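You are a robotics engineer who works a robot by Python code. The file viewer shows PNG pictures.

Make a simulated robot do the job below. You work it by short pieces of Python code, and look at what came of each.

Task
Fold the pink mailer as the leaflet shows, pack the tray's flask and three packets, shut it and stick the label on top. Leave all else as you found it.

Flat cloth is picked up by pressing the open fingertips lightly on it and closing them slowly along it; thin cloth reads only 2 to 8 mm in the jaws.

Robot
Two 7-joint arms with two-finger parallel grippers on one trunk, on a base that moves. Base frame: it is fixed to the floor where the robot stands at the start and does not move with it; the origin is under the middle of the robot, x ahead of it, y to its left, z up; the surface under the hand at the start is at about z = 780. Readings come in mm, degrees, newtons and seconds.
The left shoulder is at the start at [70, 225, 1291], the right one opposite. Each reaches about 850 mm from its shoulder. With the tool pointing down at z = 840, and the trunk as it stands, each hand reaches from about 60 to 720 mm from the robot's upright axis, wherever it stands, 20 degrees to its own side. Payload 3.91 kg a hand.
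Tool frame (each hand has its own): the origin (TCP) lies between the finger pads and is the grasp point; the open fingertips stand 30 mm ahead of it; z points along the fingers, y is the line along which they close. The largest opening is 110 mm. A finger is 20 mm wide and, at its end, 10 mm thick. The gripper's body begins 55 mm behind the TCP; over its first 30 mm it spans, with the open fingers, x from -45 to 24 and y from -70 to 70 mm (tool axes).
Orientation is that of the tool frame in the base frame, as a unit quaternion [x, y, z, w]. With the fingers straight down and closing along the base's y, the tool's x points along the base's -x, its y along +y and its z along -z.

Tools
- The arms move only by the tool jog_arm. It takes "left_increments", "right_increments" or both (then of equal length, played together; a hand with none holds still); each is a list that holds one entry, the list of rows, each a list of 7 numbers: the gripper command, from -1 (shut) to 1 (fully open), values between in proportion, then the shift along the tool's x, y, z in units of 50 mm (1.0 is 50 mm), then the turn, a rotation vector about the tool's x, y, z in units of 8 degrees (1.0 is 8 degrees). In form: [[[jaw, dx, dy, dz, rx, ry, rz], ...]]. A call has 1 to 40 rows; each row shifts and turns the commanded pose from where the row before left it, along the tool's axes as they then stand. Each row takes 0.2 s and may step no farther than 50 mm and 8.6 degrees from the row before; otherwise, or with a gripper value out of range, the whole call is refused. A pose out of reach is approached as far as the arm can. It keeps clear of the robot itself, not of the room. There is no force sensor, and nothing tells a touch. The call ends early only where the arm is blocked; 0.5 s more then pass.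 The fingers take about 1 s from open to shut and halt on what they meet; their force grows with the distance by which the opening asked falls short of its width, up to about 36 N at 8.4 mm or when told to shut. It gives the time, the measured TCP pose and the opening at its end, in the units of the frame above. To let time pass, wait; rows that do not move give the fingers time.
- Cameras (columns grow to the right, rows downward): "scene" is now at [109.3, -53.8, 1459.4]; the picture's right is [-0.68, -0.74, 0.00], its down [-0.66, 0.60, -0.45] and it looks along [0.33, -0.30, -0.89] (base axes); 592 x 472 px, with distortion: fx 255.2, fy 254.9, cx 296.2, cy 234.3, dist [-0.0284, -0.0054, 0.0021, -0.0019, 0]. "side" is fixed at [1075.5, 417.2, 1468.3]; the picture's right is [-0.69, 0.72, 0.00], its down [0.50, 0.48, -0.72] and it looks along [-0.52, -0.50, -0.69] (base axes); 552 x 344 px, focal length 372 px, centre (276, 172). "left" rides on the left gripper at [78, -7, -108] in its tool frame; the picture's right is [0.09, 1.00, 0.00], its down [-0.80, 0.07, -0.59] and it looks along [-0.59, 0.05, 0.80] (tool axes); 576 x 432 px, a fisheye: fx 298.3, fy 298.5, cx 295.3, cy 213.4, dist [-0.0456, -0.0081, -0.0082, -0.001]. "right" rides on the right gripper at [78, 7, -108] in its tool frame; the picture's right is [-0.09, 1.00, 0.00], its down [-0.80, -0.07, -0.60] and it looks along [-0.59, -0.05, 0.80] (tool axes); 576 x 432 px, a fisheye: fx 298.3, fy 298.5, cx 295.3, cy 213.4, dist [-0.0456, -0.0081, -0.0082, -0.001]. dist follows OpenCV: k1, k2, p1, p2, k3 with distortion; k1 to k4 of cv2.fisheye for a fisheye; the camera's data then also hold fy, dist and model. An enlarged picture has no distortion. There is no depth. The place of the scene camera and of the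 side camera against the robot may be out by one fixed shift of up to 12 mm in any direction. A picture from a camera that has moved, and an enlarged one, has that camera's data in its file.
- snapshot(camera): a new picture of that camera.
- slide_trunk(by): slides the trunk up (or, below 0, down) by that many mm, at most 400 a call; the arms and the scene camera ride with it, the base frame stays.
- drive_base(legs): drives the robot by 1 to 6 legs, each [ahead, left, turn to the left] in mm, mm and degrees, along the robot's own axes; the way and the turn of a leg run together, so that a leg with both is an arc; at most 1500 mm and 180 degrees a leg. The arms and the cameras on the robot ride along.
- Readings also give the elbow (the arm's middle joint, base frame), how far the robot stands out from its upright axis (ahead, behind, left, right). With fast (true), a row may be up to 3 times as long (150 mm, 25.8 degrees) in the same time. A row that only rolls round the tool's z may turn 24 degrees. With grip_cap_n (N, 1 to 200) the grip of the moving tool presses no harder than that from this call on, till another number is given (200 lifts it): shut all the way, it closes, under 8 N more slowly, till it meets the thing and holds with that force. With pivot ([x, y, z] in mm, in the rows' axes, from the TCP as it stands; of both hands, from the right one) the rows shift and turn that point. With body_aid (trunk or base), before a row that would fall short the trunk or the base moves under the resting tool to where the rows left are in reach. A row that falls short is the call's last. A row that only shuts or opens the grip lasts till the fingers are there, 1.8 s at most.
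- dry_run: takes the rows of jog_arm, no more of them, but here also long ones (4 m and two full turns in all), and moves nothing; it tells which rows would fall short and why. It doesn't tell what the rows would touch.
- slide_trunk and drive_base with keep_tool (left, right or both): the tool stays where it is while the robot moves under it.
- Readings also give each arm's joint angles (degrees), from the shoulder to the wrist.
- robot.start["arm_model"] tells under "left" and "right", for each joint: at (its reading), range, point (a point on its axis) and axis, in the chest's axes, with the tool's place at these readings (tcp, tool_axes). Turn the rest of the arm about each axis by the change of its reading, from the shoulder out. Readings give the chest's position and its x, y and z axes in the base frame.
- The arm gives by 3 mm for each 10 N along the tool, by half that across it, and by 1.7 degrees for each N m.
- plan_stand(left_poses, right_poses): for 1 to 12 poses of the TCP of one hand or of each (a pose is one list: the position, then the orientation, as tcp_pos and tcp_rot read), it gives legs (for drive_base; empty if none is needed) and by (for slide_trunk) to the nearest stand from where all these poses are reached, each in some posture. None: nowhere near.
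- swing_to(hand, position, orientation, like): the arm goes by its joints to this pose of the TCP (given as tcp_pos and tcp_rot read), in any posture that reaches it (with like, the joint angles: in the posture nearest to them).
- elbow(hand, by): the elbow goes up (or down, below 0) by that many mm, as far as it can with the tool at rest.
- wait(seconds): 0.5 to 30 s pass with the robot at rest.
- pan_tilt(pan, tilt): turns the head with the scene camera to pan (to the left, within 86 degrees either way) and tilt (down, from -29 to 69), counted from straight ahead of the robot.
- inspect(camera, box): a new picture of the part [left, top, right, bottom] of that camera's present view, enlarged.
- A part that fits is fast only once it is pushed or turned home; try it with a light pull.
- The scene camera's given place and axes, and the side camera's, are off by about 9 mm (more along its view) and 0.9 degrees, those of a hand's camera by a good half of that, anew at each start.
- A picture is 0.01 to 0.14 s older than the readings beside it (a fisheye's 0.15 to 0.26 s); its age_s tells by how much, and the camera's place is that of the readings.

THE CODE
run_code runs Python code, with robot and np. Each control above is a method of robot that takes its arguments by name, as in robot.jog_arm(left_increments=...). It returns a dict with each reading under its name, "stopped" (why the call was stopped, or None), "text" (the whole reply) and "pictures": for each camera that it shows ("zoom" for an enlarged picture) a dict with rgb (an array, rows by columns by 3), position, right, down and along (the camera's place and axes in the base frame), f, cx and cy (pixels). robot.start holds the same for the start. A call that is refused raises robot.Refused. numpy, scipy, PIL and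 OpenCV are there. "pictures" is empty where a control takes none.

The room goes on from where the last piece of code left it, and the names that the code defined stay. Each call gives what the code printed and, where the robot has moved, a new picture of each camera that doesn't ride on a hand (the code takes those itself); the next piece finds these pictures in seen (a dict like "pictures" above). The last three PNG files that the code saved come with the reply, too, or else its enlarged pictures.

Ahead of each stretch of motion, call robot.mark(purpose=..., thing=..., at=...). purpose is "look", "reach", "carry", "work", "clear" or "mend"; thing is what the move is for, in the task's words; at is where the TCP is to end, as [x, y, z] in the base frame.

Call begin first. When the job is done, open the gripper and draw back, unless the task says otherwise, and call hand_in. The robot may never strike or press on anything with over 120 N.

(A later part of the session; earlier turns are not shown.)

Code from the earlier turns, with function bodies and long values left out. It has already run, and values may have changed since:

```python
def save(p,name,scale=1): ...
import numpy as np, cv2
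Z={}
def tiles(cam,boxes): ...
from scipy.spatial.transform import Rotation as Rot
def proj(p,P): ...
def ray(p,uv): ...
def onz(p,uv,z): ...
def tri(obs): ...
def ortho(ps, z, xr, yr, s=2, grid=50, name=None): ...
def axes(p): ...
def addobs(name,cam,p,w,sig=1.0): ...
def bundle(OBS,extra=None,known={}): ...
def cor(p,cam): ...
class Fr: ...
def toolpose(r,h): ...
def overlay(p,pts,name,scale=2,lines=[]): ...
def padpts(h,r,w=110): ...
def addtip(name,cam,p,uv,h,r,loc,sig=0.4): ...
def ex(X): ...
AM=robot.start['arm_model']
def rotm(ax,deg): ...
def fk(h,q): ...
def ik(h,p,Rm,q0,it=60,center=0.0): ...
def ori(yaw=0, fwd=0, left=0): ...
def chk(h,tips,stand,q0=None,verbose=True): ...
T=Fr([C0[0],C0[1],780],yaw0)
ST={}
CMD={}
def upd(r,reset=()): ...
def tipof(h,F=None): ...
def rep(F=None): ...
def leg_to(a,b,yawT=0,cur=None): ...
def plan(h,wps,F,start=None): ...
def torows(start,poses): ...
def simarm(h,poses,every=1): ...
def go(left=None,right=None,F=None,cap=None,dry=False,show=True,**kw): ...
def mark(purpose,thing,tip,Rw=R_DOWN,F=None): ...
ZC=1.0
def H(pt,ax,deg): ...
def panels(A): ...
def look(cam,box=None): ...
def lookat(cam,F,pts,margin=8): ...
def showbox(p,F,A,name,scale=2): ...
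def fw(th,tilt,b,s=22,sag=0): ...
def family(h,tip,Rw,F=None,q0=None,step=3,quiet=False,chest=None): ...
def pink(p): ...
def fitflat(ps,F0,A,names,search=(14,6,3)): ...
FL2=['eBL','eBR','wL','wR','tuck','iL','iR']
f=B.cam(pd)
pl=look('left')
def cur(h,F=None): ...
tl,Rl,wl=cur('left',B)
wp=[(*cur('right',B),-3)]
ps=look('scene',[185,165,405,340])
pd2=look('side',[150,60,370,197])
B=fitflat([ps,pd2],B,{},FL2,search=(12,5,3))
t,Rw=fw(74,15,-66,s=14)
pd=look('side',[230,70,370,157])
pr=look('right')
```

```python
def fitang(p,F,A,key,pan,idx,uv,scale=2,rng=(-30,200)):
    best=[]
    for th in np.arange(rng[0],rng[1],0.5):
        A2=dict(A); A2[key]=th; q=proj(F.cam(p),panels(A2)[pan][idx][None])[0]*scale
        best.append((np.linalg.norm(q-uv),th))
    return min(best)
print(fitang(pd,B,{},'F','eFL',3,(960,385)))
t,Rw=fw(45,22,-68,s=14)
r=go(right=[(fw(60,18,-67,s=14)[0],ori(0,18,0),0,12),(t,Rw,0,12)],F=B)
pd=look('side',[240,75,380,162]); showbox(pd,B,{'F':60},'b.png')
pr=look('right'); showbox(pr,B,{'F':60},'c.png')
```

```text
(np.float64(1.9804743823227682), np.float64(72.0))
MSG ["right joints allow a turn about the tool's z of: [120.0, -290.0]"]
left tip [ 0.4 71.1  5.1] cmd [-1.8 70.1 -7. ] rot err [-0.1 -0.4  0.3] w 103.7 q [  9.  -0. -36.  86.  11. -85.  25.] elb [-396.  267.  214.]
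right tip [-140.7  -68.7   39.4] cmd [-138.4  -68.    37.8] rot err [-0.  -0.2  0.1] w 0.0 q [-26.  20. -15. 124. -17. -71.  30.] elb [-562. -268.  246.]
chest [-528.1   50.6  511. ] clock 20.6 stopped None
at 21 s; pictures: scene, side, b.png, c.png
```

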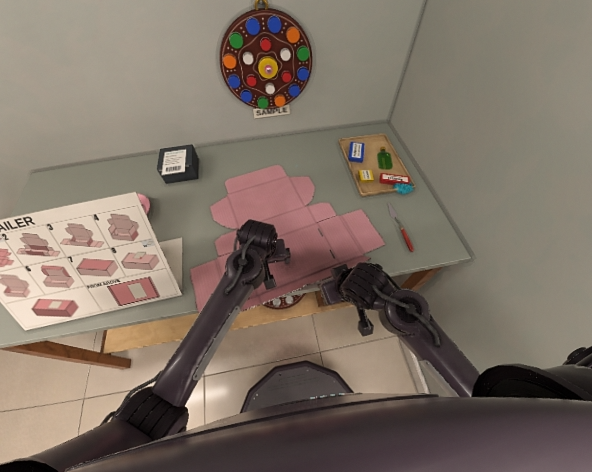

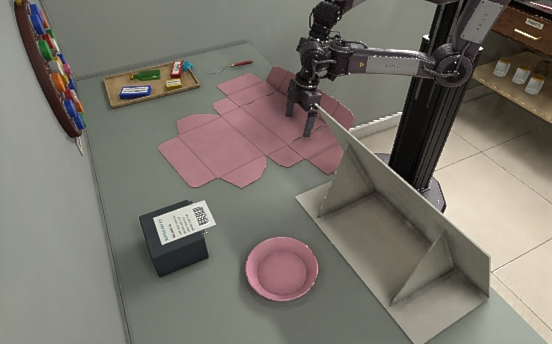

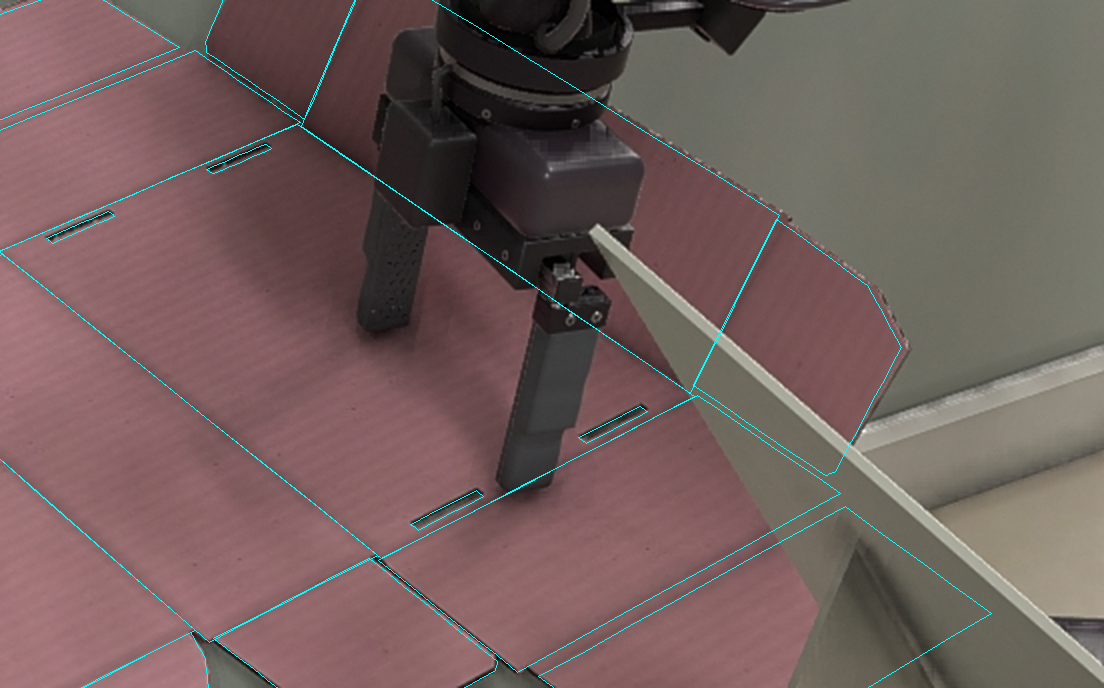

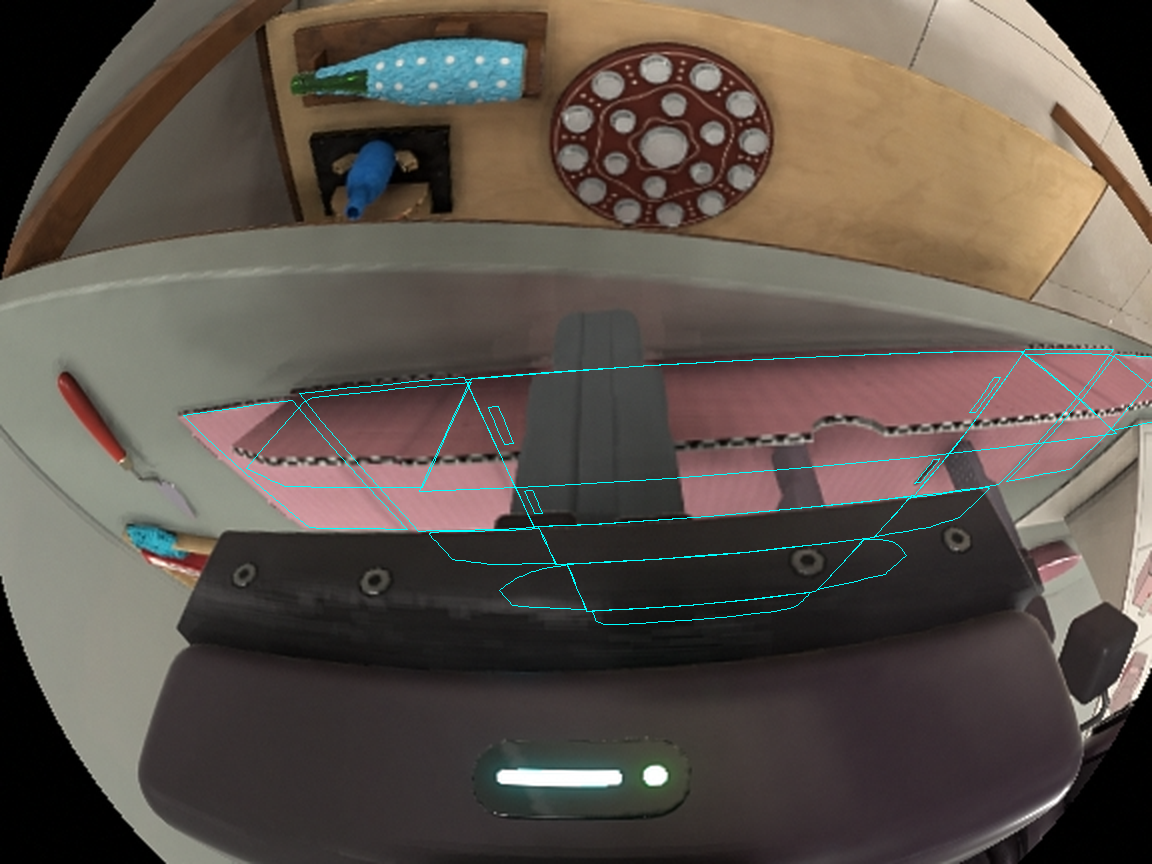

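```python
print(fitang(pd,B,{},'F','eFL',3,(910,349)))
def handboxes(w,h='right'):
    cy=7 if h=='right' else -7; bx={}
    for s,n in((1,'+'),(-1,'-')):
        lo,hi=sorted([s*w/2,s*(w/2+10)]); bx['tip'+n]=((-10,lo,3),(10,hi,30))
        lo,hi=sorted([s*w/2,s*(w/2+15)]); bx['fin'+n]=((-10.5,lo,-55),(10.5,hi,3))
    yb=max(62,w/2+15)
    bx['rail']=((-24,-yb,-76),(24,yb,-55)); bx['body']=((-29,-64,-112),(29,64,-76)); bx['bump']=((-45,-22,-108),(-24,22,-55))
    bx['ring']=((-42,-42,-150),(42,42,-112)); bx['wrist']=((-52,-52,-238),(52,52,-150)); bx['cam']=((40,cy-19,-140),(110,cy+19,-92))
    return bx
def sdbox(Q,lo,hi):
    c=(np.array(lo)+hi)/2; e=(np.array(hi)-lo)/2; d=np.abs(Q-c)-e
    return np.linalg.norm(np.maximum(d,0),axis=-1)+np.minimum(d.max(-1),0)
_SW={}
def samples(name,v,step=4):
    if name not in _SW:
        f=panels({})[name] if name in panels({}) else None
        from matplotlib.path import Path
    return None
def polyw(v,step=5):
    # fixed barycentric weights over a convex polygon (fan of triangles)
    n=len(v); W=[]
    for i in range(1,n-1):
        k=int(max(np.linalg.norm(v[i]-v[0]),np.linalg.norm(v[i+1]-v[0]),np.linalg.norm(v[i+1]-v[i]))/step)+1
        for p in range(k+1):
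            for q in range(k+1-p):
                w=np.zeros(n); w[i]=p/k; w[i+1]=q/k; w[0]=1-(p+q)/k; W.append(w)
    W=np.array(W); pts=W@v; _,ix=np.unique(np.round(pts/ (step*0.7)),axis=0,return_index=True)
    E=[]
    for i in range(n):
        j=(i+1)%n; k=int(np.linalg.norm(v[j]-v[i])/2)+1
        for p in range(k):
            w=np.zeros(n); w[i]=1-p/k; w[j]=p/k; E.append(w)
    return np.vstack([W[ix],E])
PW={n:polyw(v) for n,v in panels({}).items() if not n.startswith('slot')}
LEAF=np.array([(-104,313,0),(48,321,267),(21,742,265),(-130,735,0)],float); LEAFP=polyw(LEAF,10)@LEAF
def clear(tip,Rw,w,A,F=None,h='right',names=None,lim=15):
    p=np.array(tip,float)-30*Rw[:,2]; P=panels(A); out={}; hb=handboxes(w,h)
    S={n:PW[n]@P[n] for n in (names or PW)}
    if F is not None: S['leaflet']=F.l(T.w(LEAFP))
    for n,pts in S.items():
        Q=(pts-p)@Rw; d=min((sdbox(Q,*b).min()-1.25,k) for k,b in hb.items())
        if d[0]<lim: out[n]='%.0f %s'%d
    zmin=min(((p+np.array([[x,y,z] for x in(b[0][0],b[1][0]) for y in(b[0][1],b[1][1]) for z in(b[0][2],b[1][2])])@Rw.T)[:,2].min(),k) for k,b in hb.items())
    if zmin[0]<lim: out['z']='%.0f %s'%zmin
    return out
B1=Fr(T.w([-42,15,0]),T.yaw-15)
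def toT(F,tip,Rw): return T.l(F.w(tip)),T.R.T@F.R@Rw
RP=ori(90,35,0); d55=np.array([-np.cos(np.radians(55)),0,np.sin(np.radians(55))]); hp=np.array([-79,-100,ZC])
RL=ori(0,40,0)
print(clear((-30,70,9),RL,104,{'F':55,'B':140},B1,'left'))
wpR=[(*toT(B,(-158,-82,70),ori(35,30,0)),20,25),(*toT(B,hp+92*d55+[-4,0,2],RP),40,20),(*toT(B,hp+45*d55,RP),40,14),(*toT(B,hp+45*d55,RP),0,-1)]
def between(F0,F1,s): return Fr(F0.o+(F1.o-F0.o)*s,F0.yaw+(F1.yaw-F0.yaw)*s)
wpD=[(*toT(between(B,B1,s),hp+45*d55,RP),0,-2) for s in np.linspace(0,1,6)[1:]]
P=go(right=wpR+wpD,dry=True)
for p in P['right'][:14]: print(clear(B.l(p[0]+30*p[1][:,2]),B.R.T@p[1],p[2],{'F':55},B))
```

```text
(np.float64(0.3485292537552511), np.float64(54.0))
{'base': '0 tip+', 'F': '7 body', 'lid': '-5 ring', 'tuck': '-28 wrist', 'eFL': '8 body', 'wL': '2 ring', 'oL': '1 tip+', 'z': '3 tip+'}
28 rows; every row is in reach
right max ik err 0.0 end q [  41.   32. -116.  113.   81.  -87.  -45.] elb [-292. -314.  308.]
{'F': '13 tip-'}
{'F': '12 tip-'}
{'F': '12 tip-'}
{}
{}
{}
{}
{}
{}
{}
{}
{}
{}
{}
at 21 s; pictures: scene, side
```

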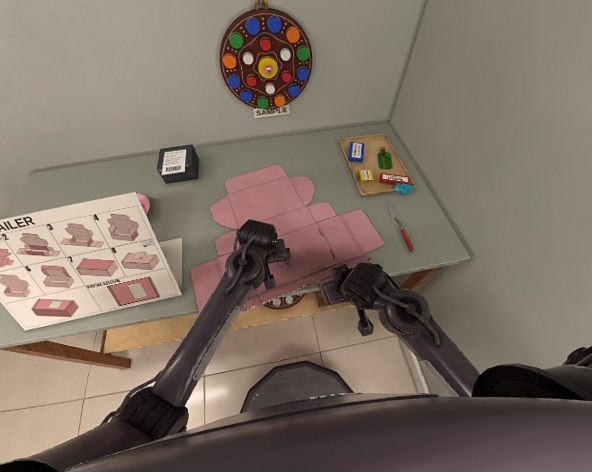

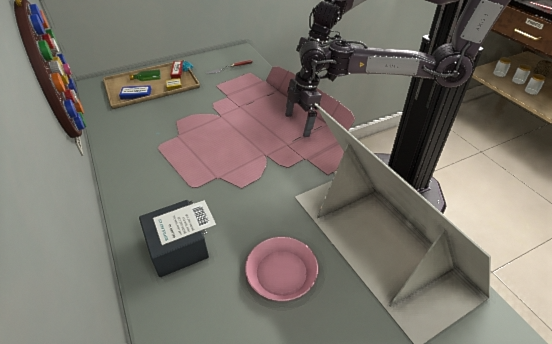

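```python
from scipy.optimize import minimize
KLEN={'F':247,'B':247,'lid':230,'tuck':220,'wL':145,'wR':145,'eBR':72,'eBL':72,'eFR':72,'eFL':72,'oL':160,'oR':160,'iL':76,'iR':76}
AREA={'B':.019,'lid':.0357,'tuck':.0155,'wL':.0075,'wR':.0075,'eBR':.005,'eBL':.005,'F':.019,'eFL':.005,'eFR':.005,'oL':.0125,'oR':.0125,'iL':.0115,'iR':.0115,'base':0}
def qsim(path,A0,free,names,rest={},others=[],h='right',every=1,F=None):
    A=dict(A0); x=np.array([A.get(k,0.) for k in free],float); out=[]
    for it,(tip,Rw,w) in enumerate(path):
        hands=[(np.array(tip)-30*Rw[:,2],Rw,handboxes(w,h))]+others
        P=panels(A); act=[]
        for p,Rr,hb in hands:
            for n in names:
                Q=(PW[n]@P[n]-p)@Rr
                for k,b in hb.items():
                    m=sdbox(Q,*b)<14
                    if m.any(): act.append((p,Rr,n,PW[n][m],b,k))
        def E(x,info=False):
            A.update(zip(free,x)); P=panels(A); e=0; c=set()
            for k,v in zip(free,x):
                d=abs(np.radians(v-rest.get(k,0))); y=np.radians(110 if k[0]=='i' else 55)
                e+=KLEN[k]*1.8*(0.5*d*d if d<y else y*(d-y/2))
            for n in names:
                e+=AREA[n]*4.5*P[n][:,2].mean(); e+=20*(np.minimum(P[n][:,2]-ZC+0.01,0)**2).sum()
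            for p,Rr,n,W_,b,k in act:
                d=sdbox((W_@P[n]-p)@Rr,*b).min()-1.25
                if d<0: e+=4*d*d; c.add('%s:%s %.1fN'%(n,k,-8*d))
            return c if info else e
        x=minimize(E,x,method='L-BFGS-B',bounds=[(v-7,v+7) for v in x],options=dict(maxiter=40,eps=1e-3)).x
        c=E(x,True); out.append(dict(A))
        if it%every==0 or it==len(path)-1: print(it,np.round(tip),{k:int(round(v)) for k,v in zip(free,x)},sorted(c))
    return out
def dirori(d,xh):
    z=-np.array(d,float); z/=np.linalg.norm(z); x=np.array(xh,float); x-=z*(x@z); x/=np.linalg.norm(x)
    return np.stack([x,np.cross(z,x),z],1)
def dense(wps,step=3):
    out=[]
    for a,b in zip(wps[:-1],wps[1:]):
        rv=Rot.from_matrix(b[1]@a[1].T).as_rotvec(); n=int(max(np.linalg.norm(np.array(b[0])-a[0])/step,np.degrees(np.linalg.norm(rv))/2.5,abs(b[2]-a[2])/step))+1
        for i in range(1,n+1): out.append((np.array(a[0])+(np.array(b[0],float)-a[0])*i/n,Rot.from_rotvec(rv*i/n).as_matrix()@a[1],a[2]+(b[2]-a[2])*i/n))
    return out
def barc(th,r,b,off=12):
    t=np.radians(th); return np.array([79+r*np.cos(t)+off*np.sin(t),b,ZC+r*np.sin(t)-off*np.cos(t)])
no=np.array([-0.66,-0.75,0]); E0=np.array([182,-154,0.]); up=np.array([0,0,1.])
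def scoop(hh,inn,tilt,adv=0):
    t=np.radians(tilt); Rw=dirori(np.cos(t)*up+np.sin(t)*no,no)
    edge=E0-2.5*no+[0,inn,hh]
    return edge+10*Rw[:,0]+adv*Rw[:,2],Rw,0
BK=[scoop(26,5,30),scoop(36,8,45,14),
    (barc(25,104,-134),dirori((-.28,-.70,.62),(-.8,-.3,-.4)),0),
    (barc(45,102,-124),dirori((-.12,-.76,.62),(-1,0,0)),0),
    (barc(65,98,-116),dirori((-.05,-.76,.64),(-1,0,0)),0),
    (barc(85,88,-106),dirori((-.03,-.74,.67),(-1,0,0)),0),
    (barc(100,78,-98),dirori((-.05,-.68,.73),(-1,0,0)),0),
    (barc(115,72,-94),dirori((-.1,-.6,.8),(-1,0,0)),0),
    (barc(130,70,-92),dirori((-.12,-.5,.85),(-1,0,0)),0),
    (barc(148,68,-92),dirori((-.15,-.45,.88),(-1,0,0)),0)]
LH=[(np.array([-30,70,9.])-30*RL[:,2],RL,handboxes(104,'left'))]
o=qsim(dense(BK),{'B':6,'wR':25,'F':54},['B','lid','wR','eBR','tuck'],['B','lid','wR','eBR','tuck','wL'],others=LH,every=4)
ortho([T.cam(cor(p,'scene')) for p in Z['sceneT']],2,(130,320),(-220,-90),s=5,grid=10,name='a.png')
```

```text
0 [ 179. -152.   21.] {'B': 0, 'lid': 0, 'wR': 18, 'eBR': 0, 'tuck': 0} []
4 [ 184. -144.   19.] {'B': 0, 'lid': 0, 'wR': 4, 'eBR': 0, 'tuck': 0} []
8 [ 184. -140.   22.] {'B': 0, 'lid': 0, 'wR': 4, 'eBR': 0, 'tuck': 0} []
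12 [ 182. -138.   27.] {'B': 0, 'lid': 0, 'wR': 4, 'eBR': 0, 'tuck': 0} []
16 [ 180. -136.   31.] {'B': 0, 'lid': 0, 'wR': 4, 'eBR': 0, 'tuck': 0} []
20 [ 177. -133.   36.] {'B': 0, 'lid': 0, 'wR': 4, 'eBR': 0, 'tuck': 0} []
24 [ 172. -130.   45.] {'B': 0, 'lid': 0, 'wR': 4, 'eBR': 0, 'tuck': 0} []
28 [ 166. -128.   54.] {'B': 0, 'lid': 0, 'wR': 4, 'eBR': 0, 'tuck': 0} []
32 [ 161. -125.   62.] {'B': 0, 'lid': 0, 'wR': 4, 'eBR': 0, 'tuck': 0} []
36 [ 153. -122.   70.] {'B': 0, 'lid': 0, 'wR': 4, 'eBR': 0, 'tuck': 0} []
40 [ 143. -119.   76.] {'B': 0, 'lid': 0, 'wR': 4, 'eBR': 0, 'tuck': 0} []
44 [ 134. -117.   83.] {'B': 0, 'lid': 0, 'wR': 4, 'eBR': 0, 'tuck': 0} []
48 [ 123. -114.   85.] {'B': 0, 'lid': 0, 'wR': 4, 'eBR': 0, 'tuck': 0} []
52 [ 112. -110.   86.] {'B': 0, 'lid': 0, 'wR': 4, 'eBR': 0, 'tuck': 0} []
56 [ 101. -107.   87.] {'B': 0, 'lid': 0, 'wR': 4, 'eBR': 0, 'tuck': 0} []
60 [  92. -103.   85.] {'B': 0, 'lid': 0, 'wR': 4, 'eBR': 0, 'tuck': 0} []
64 [  82. -100.   82.] {'B': 0, 'lid': 0, 'wR': 4, 'eBR': 0, 'tuck': 0} []
68 [ 72. -97.  77.] {'B': 0, 'lid': 0, 'wR': 4, 'eBR': 0, 'tuck': 0} []
72 [ 62. -95.  73.] {'B': 0, 'lid': 0, 'wR': 4, 'eBR': 0, 'tuck': 0} []
76 [ 52. -93.  67.] {'B': 0, 'lid': 0, 'wR': 4, 'eBR': 0, 'tuck': 0} []
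80 [ 43. -92.  62.] {'B': 0, 'lid': 0, 'wR': 4, 'eBR': 0, 'tuck': 0} []
84 [ 35. -92.  55.] {'B': 0, 'lid': 0, 'wR': 4, 'eBR': 0, 'tuck': 0} []
88 [ 28. -92.  47.] {'B': 0, 'lid': 0, 'wR': 4, 'eBR': 0, 'tuck': 0} []
at 21 s; pictures: a.png
```

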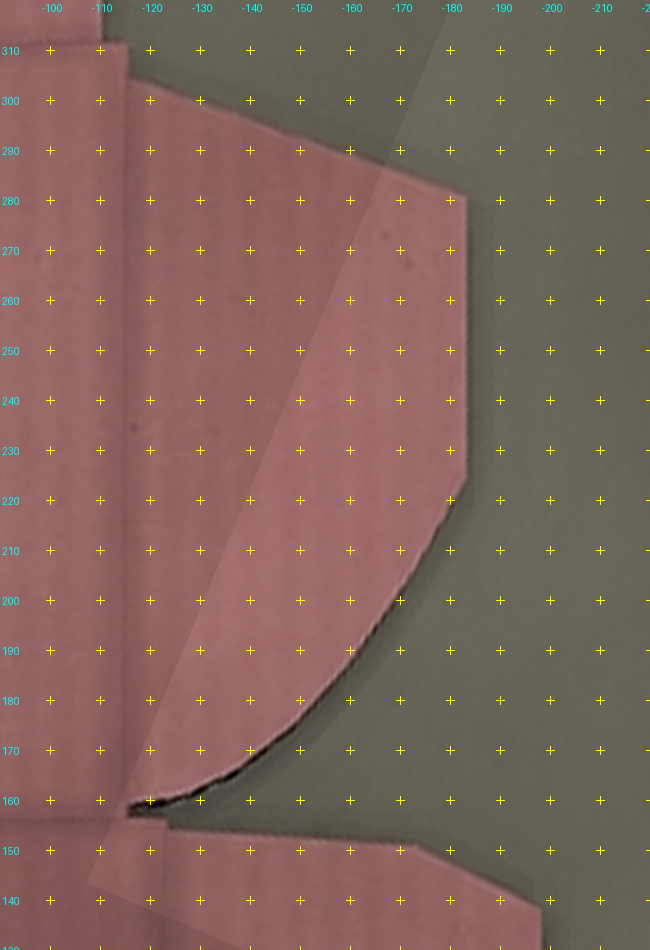

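```python
print(BK[0][0],BK[1][0])
for B_,w_ in [(10,28),(12,30),(14,25),(12,38)]: print(B_,w_,clear(*BK[1],{'B':B_,'wR':w_},names=['wR','eBR','lid','B']))
o=qsim(dense(BK[1:]),{'B':13,'wR':32,'F':54},['B','lid','wR','eBR','tuck'],['B','lid','wR','eBR','tuck','wL'],others=LH,every=4)
```

```text
[ 177.9 -153.6   21. ] [ 185.5 -142.    19. ]
10 28 {'wR': '-6 tip+', 'z': '12 tip+'}
12 30 {'wR': '-5 tip+', 'eBR': '14 fin+', 'lid': '14 tip+', 'z': '12 tip+'}
14 25 {'wR': '-5 tip+', 'eBR': '12 fin+', 'lid': '14 tip+', 'z': '12 tip+'}
12 38 {'wR': '-1 tip+', 'eBR': '14 fin+', 'lid': '14 tip+', 'z': '12 tip+'}
0 [ 185. -141.   20.] {'B': 20, 'lid': -2, 'wR': 32, 'eBR': 0, 'tuck': 0} ['wR:fin+ 6.6N']
4 [ 183. -139.   24.] {'B': 24, 'lid': 3, 'wR': 32, 'eBR': 0, 'tuck': 0} ['wR:fin+ 5.7N']
8 [ 181. -137.   29.] {'B': 25, 'lid': 6, 'wR': 33, 'eBR': 0, 'tuck': 0} ['wR:fin+ 4.6N']
12 [ 179. -135.   33.] {'B': 26, 'lid': 9, 'wR': 32, 'eBR': 0, 'tuck': 0} ['wR:fin+ 3.1N']
16 [ 174. -132.   41.] {'B': 28, 'lid': 10, 'wR': 35, 'eBR': 0, 'tuck': 0} ['wR:fin+ 3.1N']
20 [ 169. -129.   49.] {'B': 35, 'lid': 6, 'wR': 37, 'eBR': 0, 'tuck': 0} ['wR:fin+ 4.3N']
24 [ 164. -126.   58.] {'B': 39, 'lid': 7, 'wR': 39, 'eBR': 0, 'tuck': 0} ['wR:fin+ 10.7N', 'wR:rail 4.2N']
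28 [ 157. -123.   66.] {'B': 45, 'lid': -3, 'wR': 47, 'eBR': 0, 'tuck': 0} ['wR:fin+ 4.4N', 'wR:rail 7.9N', 'wR:tip+ 11.8N']
32 [ 148. -121.   73.] {'B': 51, 'lid': -9, 'wR': 56, 'eBR': 0, 'tuck': 0} ['lid:tip+ 11.8N', 'wR:fin+ 9.0N', 'wR:rail 5.8N', 'wR:tip+ 29.0N']
36 [ 138. -118.   80.] {'B': 61, 'lid': 5, 'wR': 62, 'eBR': 0, 'tuck': 0} ['lid:tip+ 2.7N', 'wR:rail 6.0N', 'wR:tip+ 0.6N']
40 [ 129. -115.   85.] {'B': 64, 'lid': 17, 'wR': 47, 'eBR': 0, 'tuck': 0} ['lid:tip+ 0.6N', 'wR:rail 9.9N', 'wR:tip+ 0.4N']
44 [ 118. -112.   86.] {'B': 69, 'lid': 26, 'wR': 20, 'eBR': 0, 'tuck': 0} ['lid:tip- 0.5N', 'wR:body 1.8N', 'wR:rail 3.8N', 'wR:tip- 0.1N']
48 [ 107. -108.   87.] {'B': 77, 'lid': 21, 'wR': 9, 'eBR': 0, 'tuck': 0} ['lid:tip- 2.0N', 'wR:body 1.2N', 'wR:tip- 1.2N']
52 [  96. -105.   87.] {'B': 85, 'lid': 13, 'wR': 9, 'eBR': 0, 'tuck': 0} ['B:tip- 0.6N', 'lid:tip- 1.9N', 'wR:body 0.8N', 'wR:tip- 1.4N']
56 [  87. -102.   83.] {'B': 92, 'lid': 7, 'wR': 9, 'eBR': 0, 'tuck': 0} ['B:tip- 2.1N', 'lid:tip- 2.2N', 'wR:body 0.6N']
60 [ 77. -98.  80.] {'B': 100, 'lid': 2, 'wR': 10, 'eBR': 0, 'tuck': 0} ['B:tip- 3.6N', 'lid:tip- 1.8N', 'wR:cam 16.3N', 'wR:ring 21.1N']
64 [ 67. -96.  75.] {'B': 108, 'lid': -3, 'wR': 9, 'eBR': 0, 'tuck': 0} ['B:tip- 5.1N', 'lid:tip- 0.3N', 'wR:cam 22.0N', 'wR:ring 22.8N']
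68 [ 57. -94.  70.] {'B': 116, 'lid': -10, 'wR': 10, 'eBR': 0, 'tuck': 0} ['B:tip- 6.3N', 'wR:cam 23.4N', 'wR:ring 24.3N']
72 [ 48. -93.  65.] {'B': 124, 'lid': -17, 'wR': 10, 'eBR': 0, 'tuck': 0} ['B:tip- 8.9N', 'wR:cam 23.3N', 'wR:ring 23.7N']
76 [ 39. -92.  59.] {'B': 132, 'lid': -24, 'wR': 9, 'eBR': 0, 'tuck': 0} ['B:tip- 10.0N', 'wR:cam 22.8N', 'wR:ring 22.6N']
80 [ 32. -92.  51.] {'B': 140, 'lid': -31, 'wR': 9, 'eBR': 0, 'tuck': 0} ['B:tip- 12.7N', 'wR:cam 22.7N', 'wR:ring 21.3N']
82 [ 28. -92.  47.] {'B': 145, 'lid': -35, 'wR': 10, 'eBR': 0, 'tuck': 0} ['B:tip- 15.5N', 'lid:ring 4.8N', 'wR:cam 20.1N', 'wR:ring 21.3N']
at 21 s; pictures: none, as the robot has not moved
```

```python
BK=[scoop(26,5,30),scoop(38,7,48,12),
    (barc(25,104,-138),dirori((-.30,-.76,.55),(-.8,-.1,-.5)),0),
    (barc(45,104,-132),dirori((-.15,-.84,.52),(-1,0,0)),0),
    (barc(65,100,-124),dirori((-.08,-.85,.52),(-1,0,0)),0),
    (barc(85,90,-113),dirori((-.05,-.85,.52),(-1,0,0)),0),
    (barc(100,80,-109),dirori((-.08,-.85,.52),(-1,0,0)),0),
    (barc(115,74,-108),dirori((-.12,-.84,.53),(-1,0,0)),0),
    (barc(130,70,-107),dirori((-.15,-.82,.55),(-1,0,0)),0),
    (barc(148,68,-106),dirori((-.15,-.78,.6),(-1,0,0)),0)]
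D=dense(BK[1:])
o=qsim(D,{'B':22,'wR':30,'F':54},['B','lid','wR','eBR','tuck'],['B','lid','wR','eBR','tuck','wL'],others=LH,every=5)
for i in range(0,len(D),8): print(i,clear(*D[i],o[i],names=['eBR','oR','iR','F','eFR'],lim=25))
q=np.array([10,10,-15,90,-20,-86,0.]); ch=np.array(ST['chest position']); A_=np.array(ST['chest axes']).T
for tip,Rw,w in [scoop(0,0,0),scoop(15,2,10)]+BK:
    fam=family('right',tip,Rw,B1,q0=q,quiet=True)
    if fam:
        rg=np.array(AM['right']['range']); b=min(fam,key=lambda x:(np.abs((x[1]-rg.mean(1))/((rg[:,1]-rg[:,0])/2))**6).sum()); q=b[1]
        print(np.round(tip),len(fam),q.round(0),'elb',b[2][3].round(0),'j5',b[2][4].round(0))
    else: print(np.round(tip),'none')
```

```text
0 [ 185. -143.   23.] {'B': 22, 'lid': 3, 'wR': 27, 'eBR': 0, 'tuck': 0} ['wR:fin+ 5.5N']
5 [ 183. -141.   27.] {'B': 24, 'lid': 7, 'wR': 28, 'eBR': 0, 'tuck': 0} ['wR:fin+ 4.2N']
10 [ 180. -140.   30.] {'B': 25, 'lid': 6, 'wR': 28, 'eBR': 0, 'tuck': 0} ['wR:fin+ 4.2N']
15 [ 178. -138.   34.] {'B': 25, 'lid': 7, 'wR': 28, 'eBR': 0, 'tuck': 0} ['wR:fin+ 2.8N']
20 [ 172. -136.   46.] {'B': 31, 'lid': 5, 'wR': 31, 'eBR': 0, 'tuck': 0} ['wR:fin+ 3.7N']
25 [ 165. -133.   59.] {'B': 37, 'lid': 11, 'wR': 31, 'eBR': 0, 'tuck': 0} ['wR:fin+ 4.7N']
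30 [ 157. -131.   69.] {'B': 42, 'lid': 15, 'wR': 33, 'eBR': 0, 'tuck': 0} ['wR:fin+ 3.8N', 'wR:rail 0.5N']
35 [ 145. -128.   77.] {'B': 49, 'lid': 13, 'wR': 40, 'eBR': 0, 'tuck': 0} ['wR:rail 3.0N', 'wR:tip+ 6.7N']
40 [ 134. -125.   85.] {'B': 55, 'lid': 15, 'wR': 45, 'eBR': 0, 'tuck': 0} ['wR:rail 4.3N', 'wR:tip+ 13.2N']
45 [ 121. -120.   88.] {'B': 65, 'lid': 19, 'wR': 36, 'eBR': 0, 'tuck': 0} ['lid:tip+ 10.7N', 'wR:rail 0.7N', 'wR:tip+ 12.3N']
50 [ 107. -116.   89.] {'B': 76, 'lid': 21, 'wR': 12, 'eBR': 0, 'tuck': 0} ['lid:tip+ 0.7N', 'lid:tip- 1.3N', 'wR:body 0.9N', 'wR:tip+ 0.6N', 'wR:tip- 0.7N']
55 [  93. -112.   88.] {'B': 87, 'lid': 11, 'wR': 10, 'eBR': 0, 'tuck': 0} ['B:tip- 2.1N', 'lid:tip- 2.1N', 'wR:body 0.7N', 'wR:tip- 1.0N']
60 [  80. -110.   83.] {'B': 98, 'lid': 5, 'wR': 7, 'eBR': 0, 'tuck': 0} ['B:tip- 3.4N', 'lid:tip- 1.2N', 'wR:rail 0.5N']
65 [  66. -108.   77.] {'B': 109, 'lid': 3, 'wR': 2, 'eBR': 0, 'tuck': 0} ['B:tip- 5.5N', 'wR:rail 0.1N']
70 [  54. -108.   70.] {'B': 119, 'lid': 2, 'wR': 0, 'eBR': 0, 'tuck': 0} ['B:tip- 11.8N', 'eBR:tip- 2.1N']
75 [  43. -107.   62.] {'B': 129, 'lid': 3, 'wR': 0, 'eBR': 0, 'tuck': 0} ['B:tip- 11.3N', 'wR:cam 1.6N']
80 [  34. -106.   53.] {'B': 140, 'lid': -7, 'wR': -14, 'eBR': 0, 'tuck': 0} ['B:tip- 12.3N', 'wR:cam 1.9N']
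83 [  28. -106.   47.] {'B': 146, 'lid': -14, 'wR': -14, 'eBR': 0, 'tuck': -4} ['B:tip- 13.4N', 'wR:cam 14.7N', 'wR:fin- 5.4N', 'wR:rail 3.7N', 'wR:tip- 1.7N']
0 {'eBR': '9 fin+', 'iR': '21 cam', 'z': '15 tip-'}
8 {'eBR': '15 fin+', 'iR': '24 cam', 'z': '19 tip-'}
16 {'eBR': '17 tip+', 'z': '25 tip-'}
24 {'eBR': '17 tip-'}
32 {'eBR': '13 tip-'}
40 {'eBR': '13 tip-'}
48 {'eBR': '6 tip-'}
56 {'eBR': '4 tip-'}
64 {'eBR': '1 tip-'}
72 {'eBR': '-0 tip-'}
80 {'eBR': '1 tip-'}
[ 177. -160.    0.] 78 [ 44.   9.  -6.  36. -45. -75.   9.] elb [-241. -214.  312.] j5 [  35. -234.  240.]
[ 177. -158.   13.] 135 [ 34.   9.   1.  51. -50. -72.  11.] elb [-278. -221.  279.] j5 [   3. -255.  240.]
[ 178. -154.   21.] 91 [ 46.  43. -64.  69. -43. -13.  61.] elb [-287. -363.  359.] j5 [ -30. -277.  271.]
[ 185. -143.   23.] 81 [ 27.  42. -44.  72. -28.  -6.  44.] elb [-344. -363.  312.] j5 [ -83. -299.  216.]
[ 178. -138.   34.] 122 [ 37.  42. -54.  57. -36.  21.  80.] elb [-311. -361.  333.] j5 [ -52. -339.  215.]
[ 161. -132.   66.] 117 [ 43.  42. -56.  54. -47.  30. 107.] elb [-295. -361.  350.] j5 [ -29. -352.  244.]
[ 132. -124.   87.] 59 [ 42.  47. -57.  63. -48.  30. 112.] elb [-307. -379.  359.] j5 [ -40. -345.  264.]
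[  99. -113.   90.] 57 [ 36.  49. -52.  72. -48.  26. 113.] elb [-328. -388.  352.] j5 [ -61. -333.  265.]
[  77. -109.   82.] 59 [ 28.  51. -47.  79. -45.  22. 114.] elb [-352. -394.  342.] j5 [ -89. -325.  254.]
[  59. -108.   73.] 60 [ 20.  51. -40.  84. -44.  17. 113.] elb [-377. -395.  329.] j5 [-116. -319.  244.]
[  43. -107.   62.] 62 [ 13.  49. -34.  88. -44.  11. 111.] elb [-398. -391.  317.] j5 [-136. -311.  235.]
[  28. -106.   47.] 63 [ 10.  48. -32.  90. -44.   6. 109.] elb [-406. -388.  311.] j5 [-146. -301.  230.]
at 21 s; pictures: none, as the robot has not moved
```

```python
d54=np.array([-np.cos(np.radians(54)),0,np.sin(np.radians(54))]); RP=ori(90,36,0); hp=np.array([-79,-100,ZC])
wpR=[((-156,-84,72),ori(40,30,0),20,25),(hp+92*d54+[-2,0,1],RP,40,20),(hp+47*d54+[2,0,-1],RP,40,15),(hp+47*d54+[2,0,-1],RP,0,-1)]
mark('reach','front wall of the mailer',wpR[-1][0],RP,B)
r=go(right=wpR,F=B,cap=25)
pr=look('right'); showbox(pr,B,{'F':54},'c.png')
```

```text
MSG ["right joints allow a turn about the tool's z of: [180.0, -160.0]"]
left tip [ 0.5 71.   5.1] cmd [-1.8 70.1 -7. ] rot err [-0.1 -0.2  0.3] w 103.7 q [  9.  -0. -36.  86.  11. -85.  25.] elb [-393.  263.  220.]
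right tip [-106.8 -100.1   40.3] cmd [-104.6 -100.    38. ] rot err [-0.1 -0.3  0. ] w 2.4 q [ -7.  56. -43. 122.  -2. -50. -33.] elb [-466. -409.  330.]
chest [-527.3   51.6  510.5] clock 27.2 stopped None
at 27 s; pictures: scene, side, c.png
```

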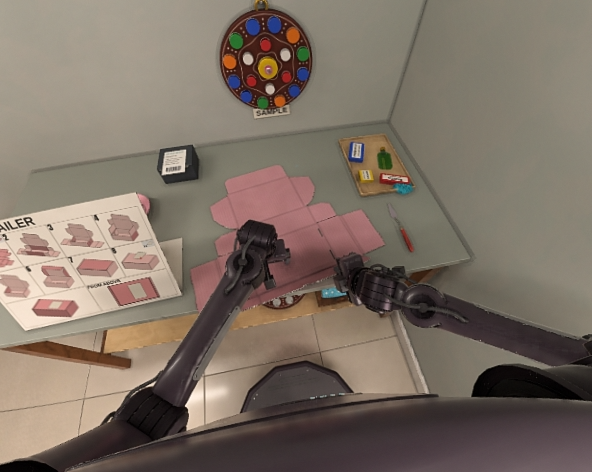

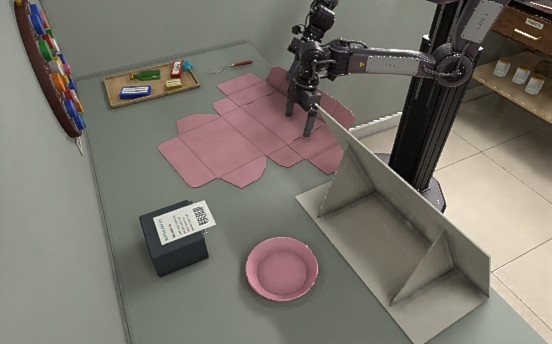

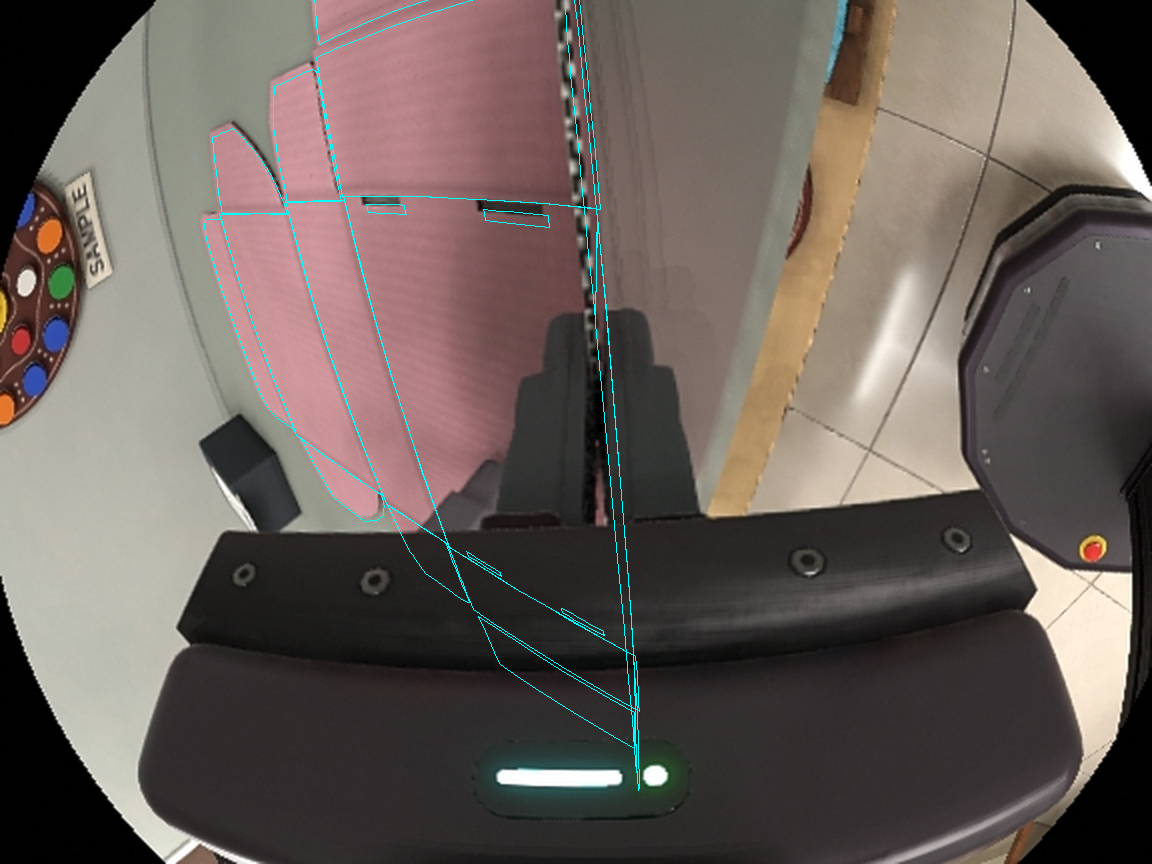

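```python
tr,Rr,_=cur('right',B); tl,Rl,_=cur('left',B)
wl=[(*toT(B,tl+[0,0,28],Rl),104,-2)]; wr=[(*toT(B,tr,Rr),0,-2)]
rv=Rot.from_matrix(RL@Rl.T).as_rotvec()
for s in np.linspace(0,1,6)[1:]:
    Fs=between(B,B1,s)
    wr.append((*toT(Fs,tr+[0,0,0.5],Rr),0,-2))
    wl.append((*toT(Fs,np.array([-1,70,22])+s*np.array([-29,0,0]),Rot.from_rotvec(rv*s).as_matrix()@Rl),104,-2))
wl+=[(*toT(B1,(-30,70,9),RL),104,-2),(*toT(B1,(-27.5,70,-1),RL),104,-3)]
P=go(left=wl,right=wr,dry=True)
for s,w in zip(np.linspace(0,1,6),wl): 
    Fs=between(B,B1,s); print(clear(Fs.l(T.w(w[0])),Fs.R.T@T.R@w[1],104,{'F':54},Fs,'left',names=['F','eFL'],lim=20))
```

```text
17 rows; every row is in reach
left max ik err 0.0 end q [  1.  22. -48.  98.  14. -50.  26.] elb [-443.  376.  226.]
right max ik err 0.2 end q [-13.  16. -57. 114.  78. -52. -97.] elb [-516. -236.  223.]
{'z': '19 tip+'}
{'z': '19 tip-'}
{'z': '17 tip-'}
{'z': '16 tip-'}
{'z': '16 tip-'}
{'z': '16 tip+'}
at 27 s; pictures: scene, side
```

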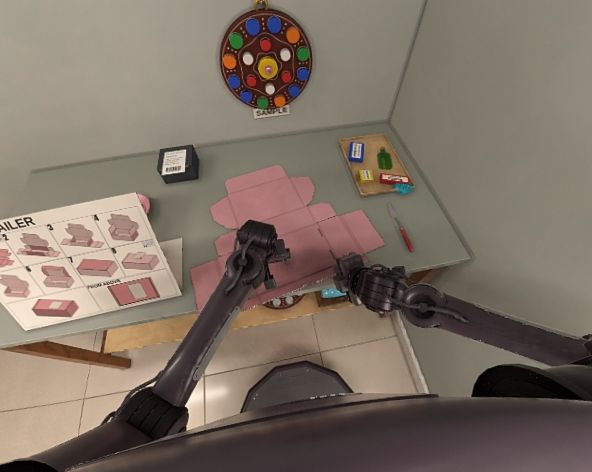

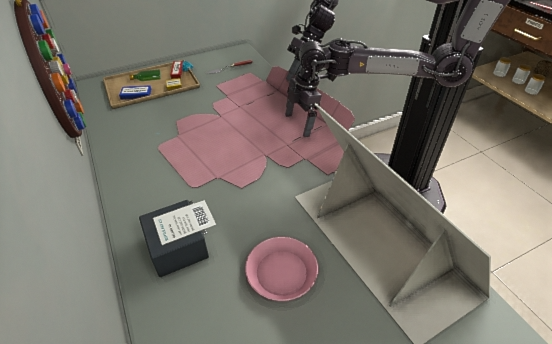

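```python
wr=[(*toT(B,tr+[-2,0,2],Rr),0,-2)]
for s in np.linspace(0,1,6)[1:]: wr.append((*toT(between(B,B1,s),tr+[-2,0,2],Rr),0,-2))
wr+=[(wr[-1][0],wr[-1][1],0,-2),(*toT(B1,tr,Rr),0,-3)]
mark('work','pink mailer',tr,Rr,B1)
r=go(left=wl,right=wr)
ps=look('scene',[185,165,405,340]); pd2=look('side',[140,50,360,187])
B=fitflat([ps,pd2],B1,{},FL2,search=(14,6,3)); showbox(ps,B,{'F':54},'a.png'); rep(B)
```

```text
MSG ["left joints allow a turn about the tool's z of: [320.0, -90.0]", "right joints allow a turn about the tool's z of: [130.0, -80.0]"]
left tip [-51.3  92.3   8.7] cmd [-50.4  89.7  -1. ] rot err [-0.1 -0.8 -0. ] w 103.7 q [  0.  22. -48. 100.  15. -50.  25.] elb [-443.  377.  227.]
right tip [-173.2  -54.3   39.7] cmd [-168.9  -54.5   38. ] rot err [-0.1 -0.4  0.2] w 2.6 q [-15.  15. -56. 114.  77. -50. -97.] elb [-523. -237.  226.]
chest [-528.6   52.1  512.3] clock 31.0 stopped None
box at [-45.26, 15.95, -14.68] n 345 med res 0.35
left tip [-25.2  72.3   8.7] cmd [-23.7  70.1  -1. ] rot err [ 0.1 -0.8 -0. ] w 103.7 q [  0.  22. -48. 100.  15. -50.  25.] elb [-443.  377.  227.]
right tip [-106.  -100.4   39.7] cmd [-101.8  -99.5   38. ] rot err [ 0.  -0.4  0.2] w 2.6 q [-15.  15. -56. 114.  77. -50. -97.] elb [-523. -237.  226.]
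chest [-528.6   52.1  512.3] clock 31.0 stopped None
at 31 s; pictures: scene, side, a.png
```

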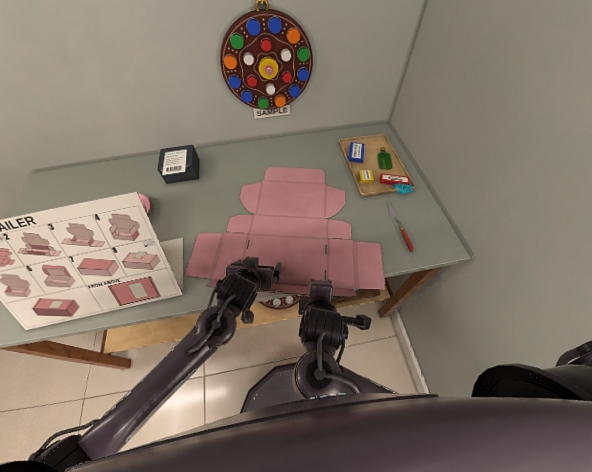

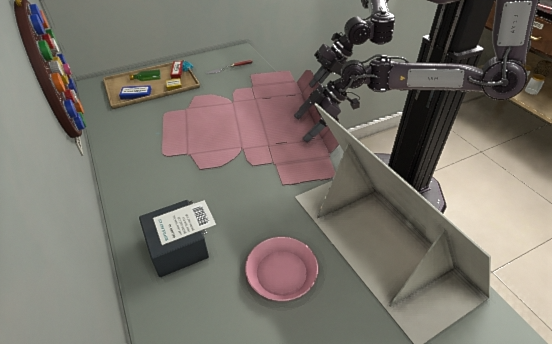

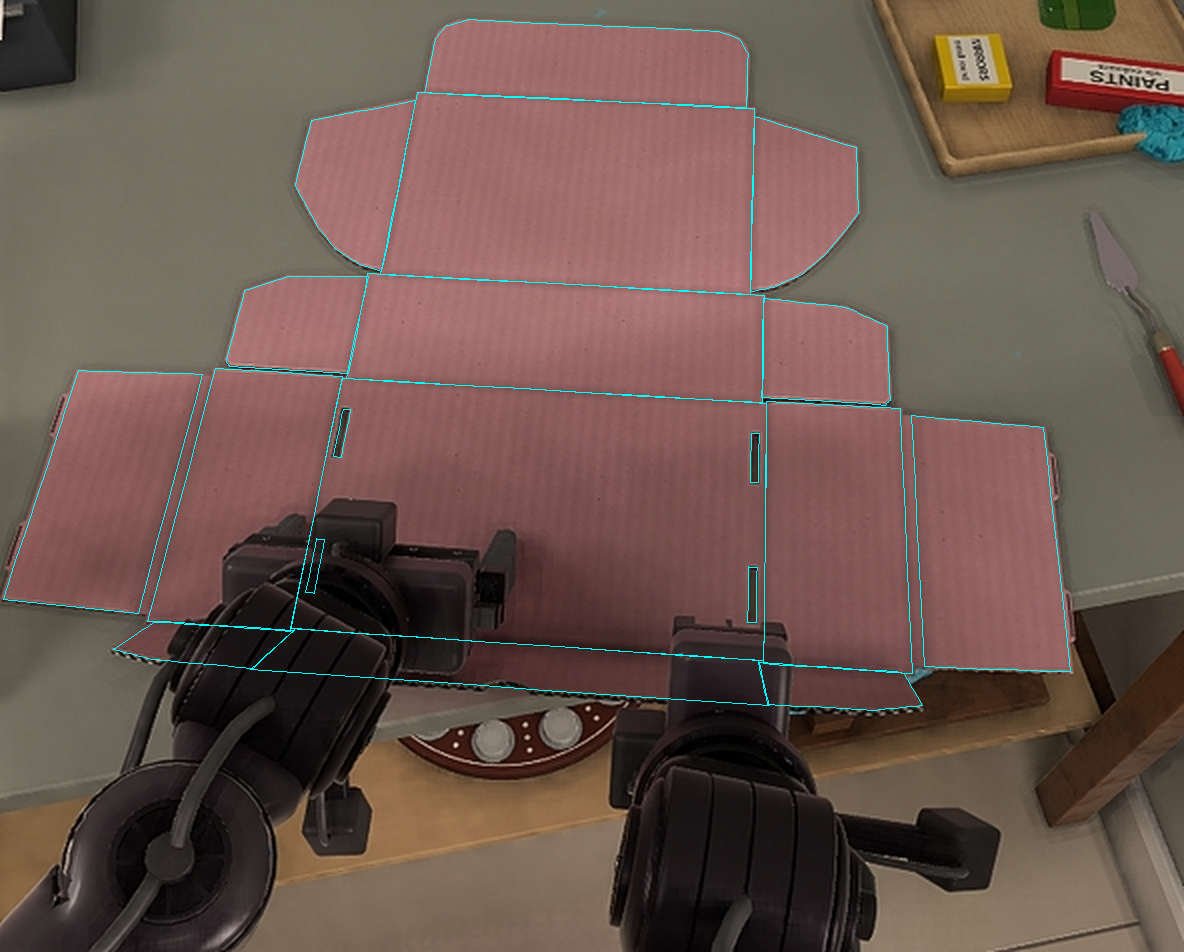

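```python
tr,Rr,_=cur('right',B)
ts,Rs,_=scoop(0,0,0); ts=ts+6.5*no
wr=[(tr,Rr,28,-2),(tr+48*d54,Rr,28,22),((-95,-110,108),ori(80,22,0),14,30),((60,-140,80),ori(58,5,0),0,40),(ts+[0,0,25],Rs,0,32),(ts+[0,0,6],Rs,0,8)]
P=go(right=wr,F=B,dry=True)
for p in P['right'][:12]: print(clear(B.l(p[0]+30*p[1][:,2]),B.R.T@p[1],p[2],{'F':54},B))
mark('reach','back wall of the mailer',ts,Rs,B)
r=go(right=wr,F=B)
pr=look('right'); showbox(pr,B,{'F':54},'c.png')
pz=lookat('right',B,[(160,-130,0),(215,-190,0),(150,-190,0),(215,-130,0)]); showbox(pz,B,{'F':54},'b.png',1.5)
```

```text
20 rows; right hand would fall short: row 6, 7, 8, 10, 11, 12, 13, 14, 15, 16, 17 (row 6: the arm would meet the robot's body; short by 17.0 mm and 5.0 degrees; another posture of the arm reaches the last pose; with body_aid the robot looks for a place from which the rows are in reach)
right max ik err 64.5 end q [ 43.  -8.  10.  38.  54. -75. -89.] elb [-242. -132.  312.]
{'F': '2 fin+', 'eFR': '12 fin+'}
{'F': '9 fin+'}
{'F': '9 tip+'}
{'F': '9 tip+'}
{}
{}
{}
{}
{}
{}
{}
{}
MSG ["right hand out of reach, approached as far as the arm can: row 6 (row 6: the arm would meet the robot's body; short by 17.0 mm and 5.0 degrees)", "right joints allow a turn about the tool's z of: [0.0, -50.0]"]
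left tip [-24.7  72.1   8.7] cmd [-23.7  70.1  -1. ] rot err [ 0.1 -0.8 -0. ] w 103.7 q [  0.  22. -48. 100.  15. -50.  25.] elb [-441.  378.  228.]
right tip [-132.8 -100.9   78.4] cmd [ 172.8 -164.5    6. ] rot err [-13.1 -34.4  39.7] w 23.7 q [ -26.    5.  -52.  123.   82.  -42. -115.] elb [-575. -185.  235.]
chest [-527.4   52.   510.4] clock 34.4 stopped None
at 34 s; pictures: scene, side, c.png, b.png
```

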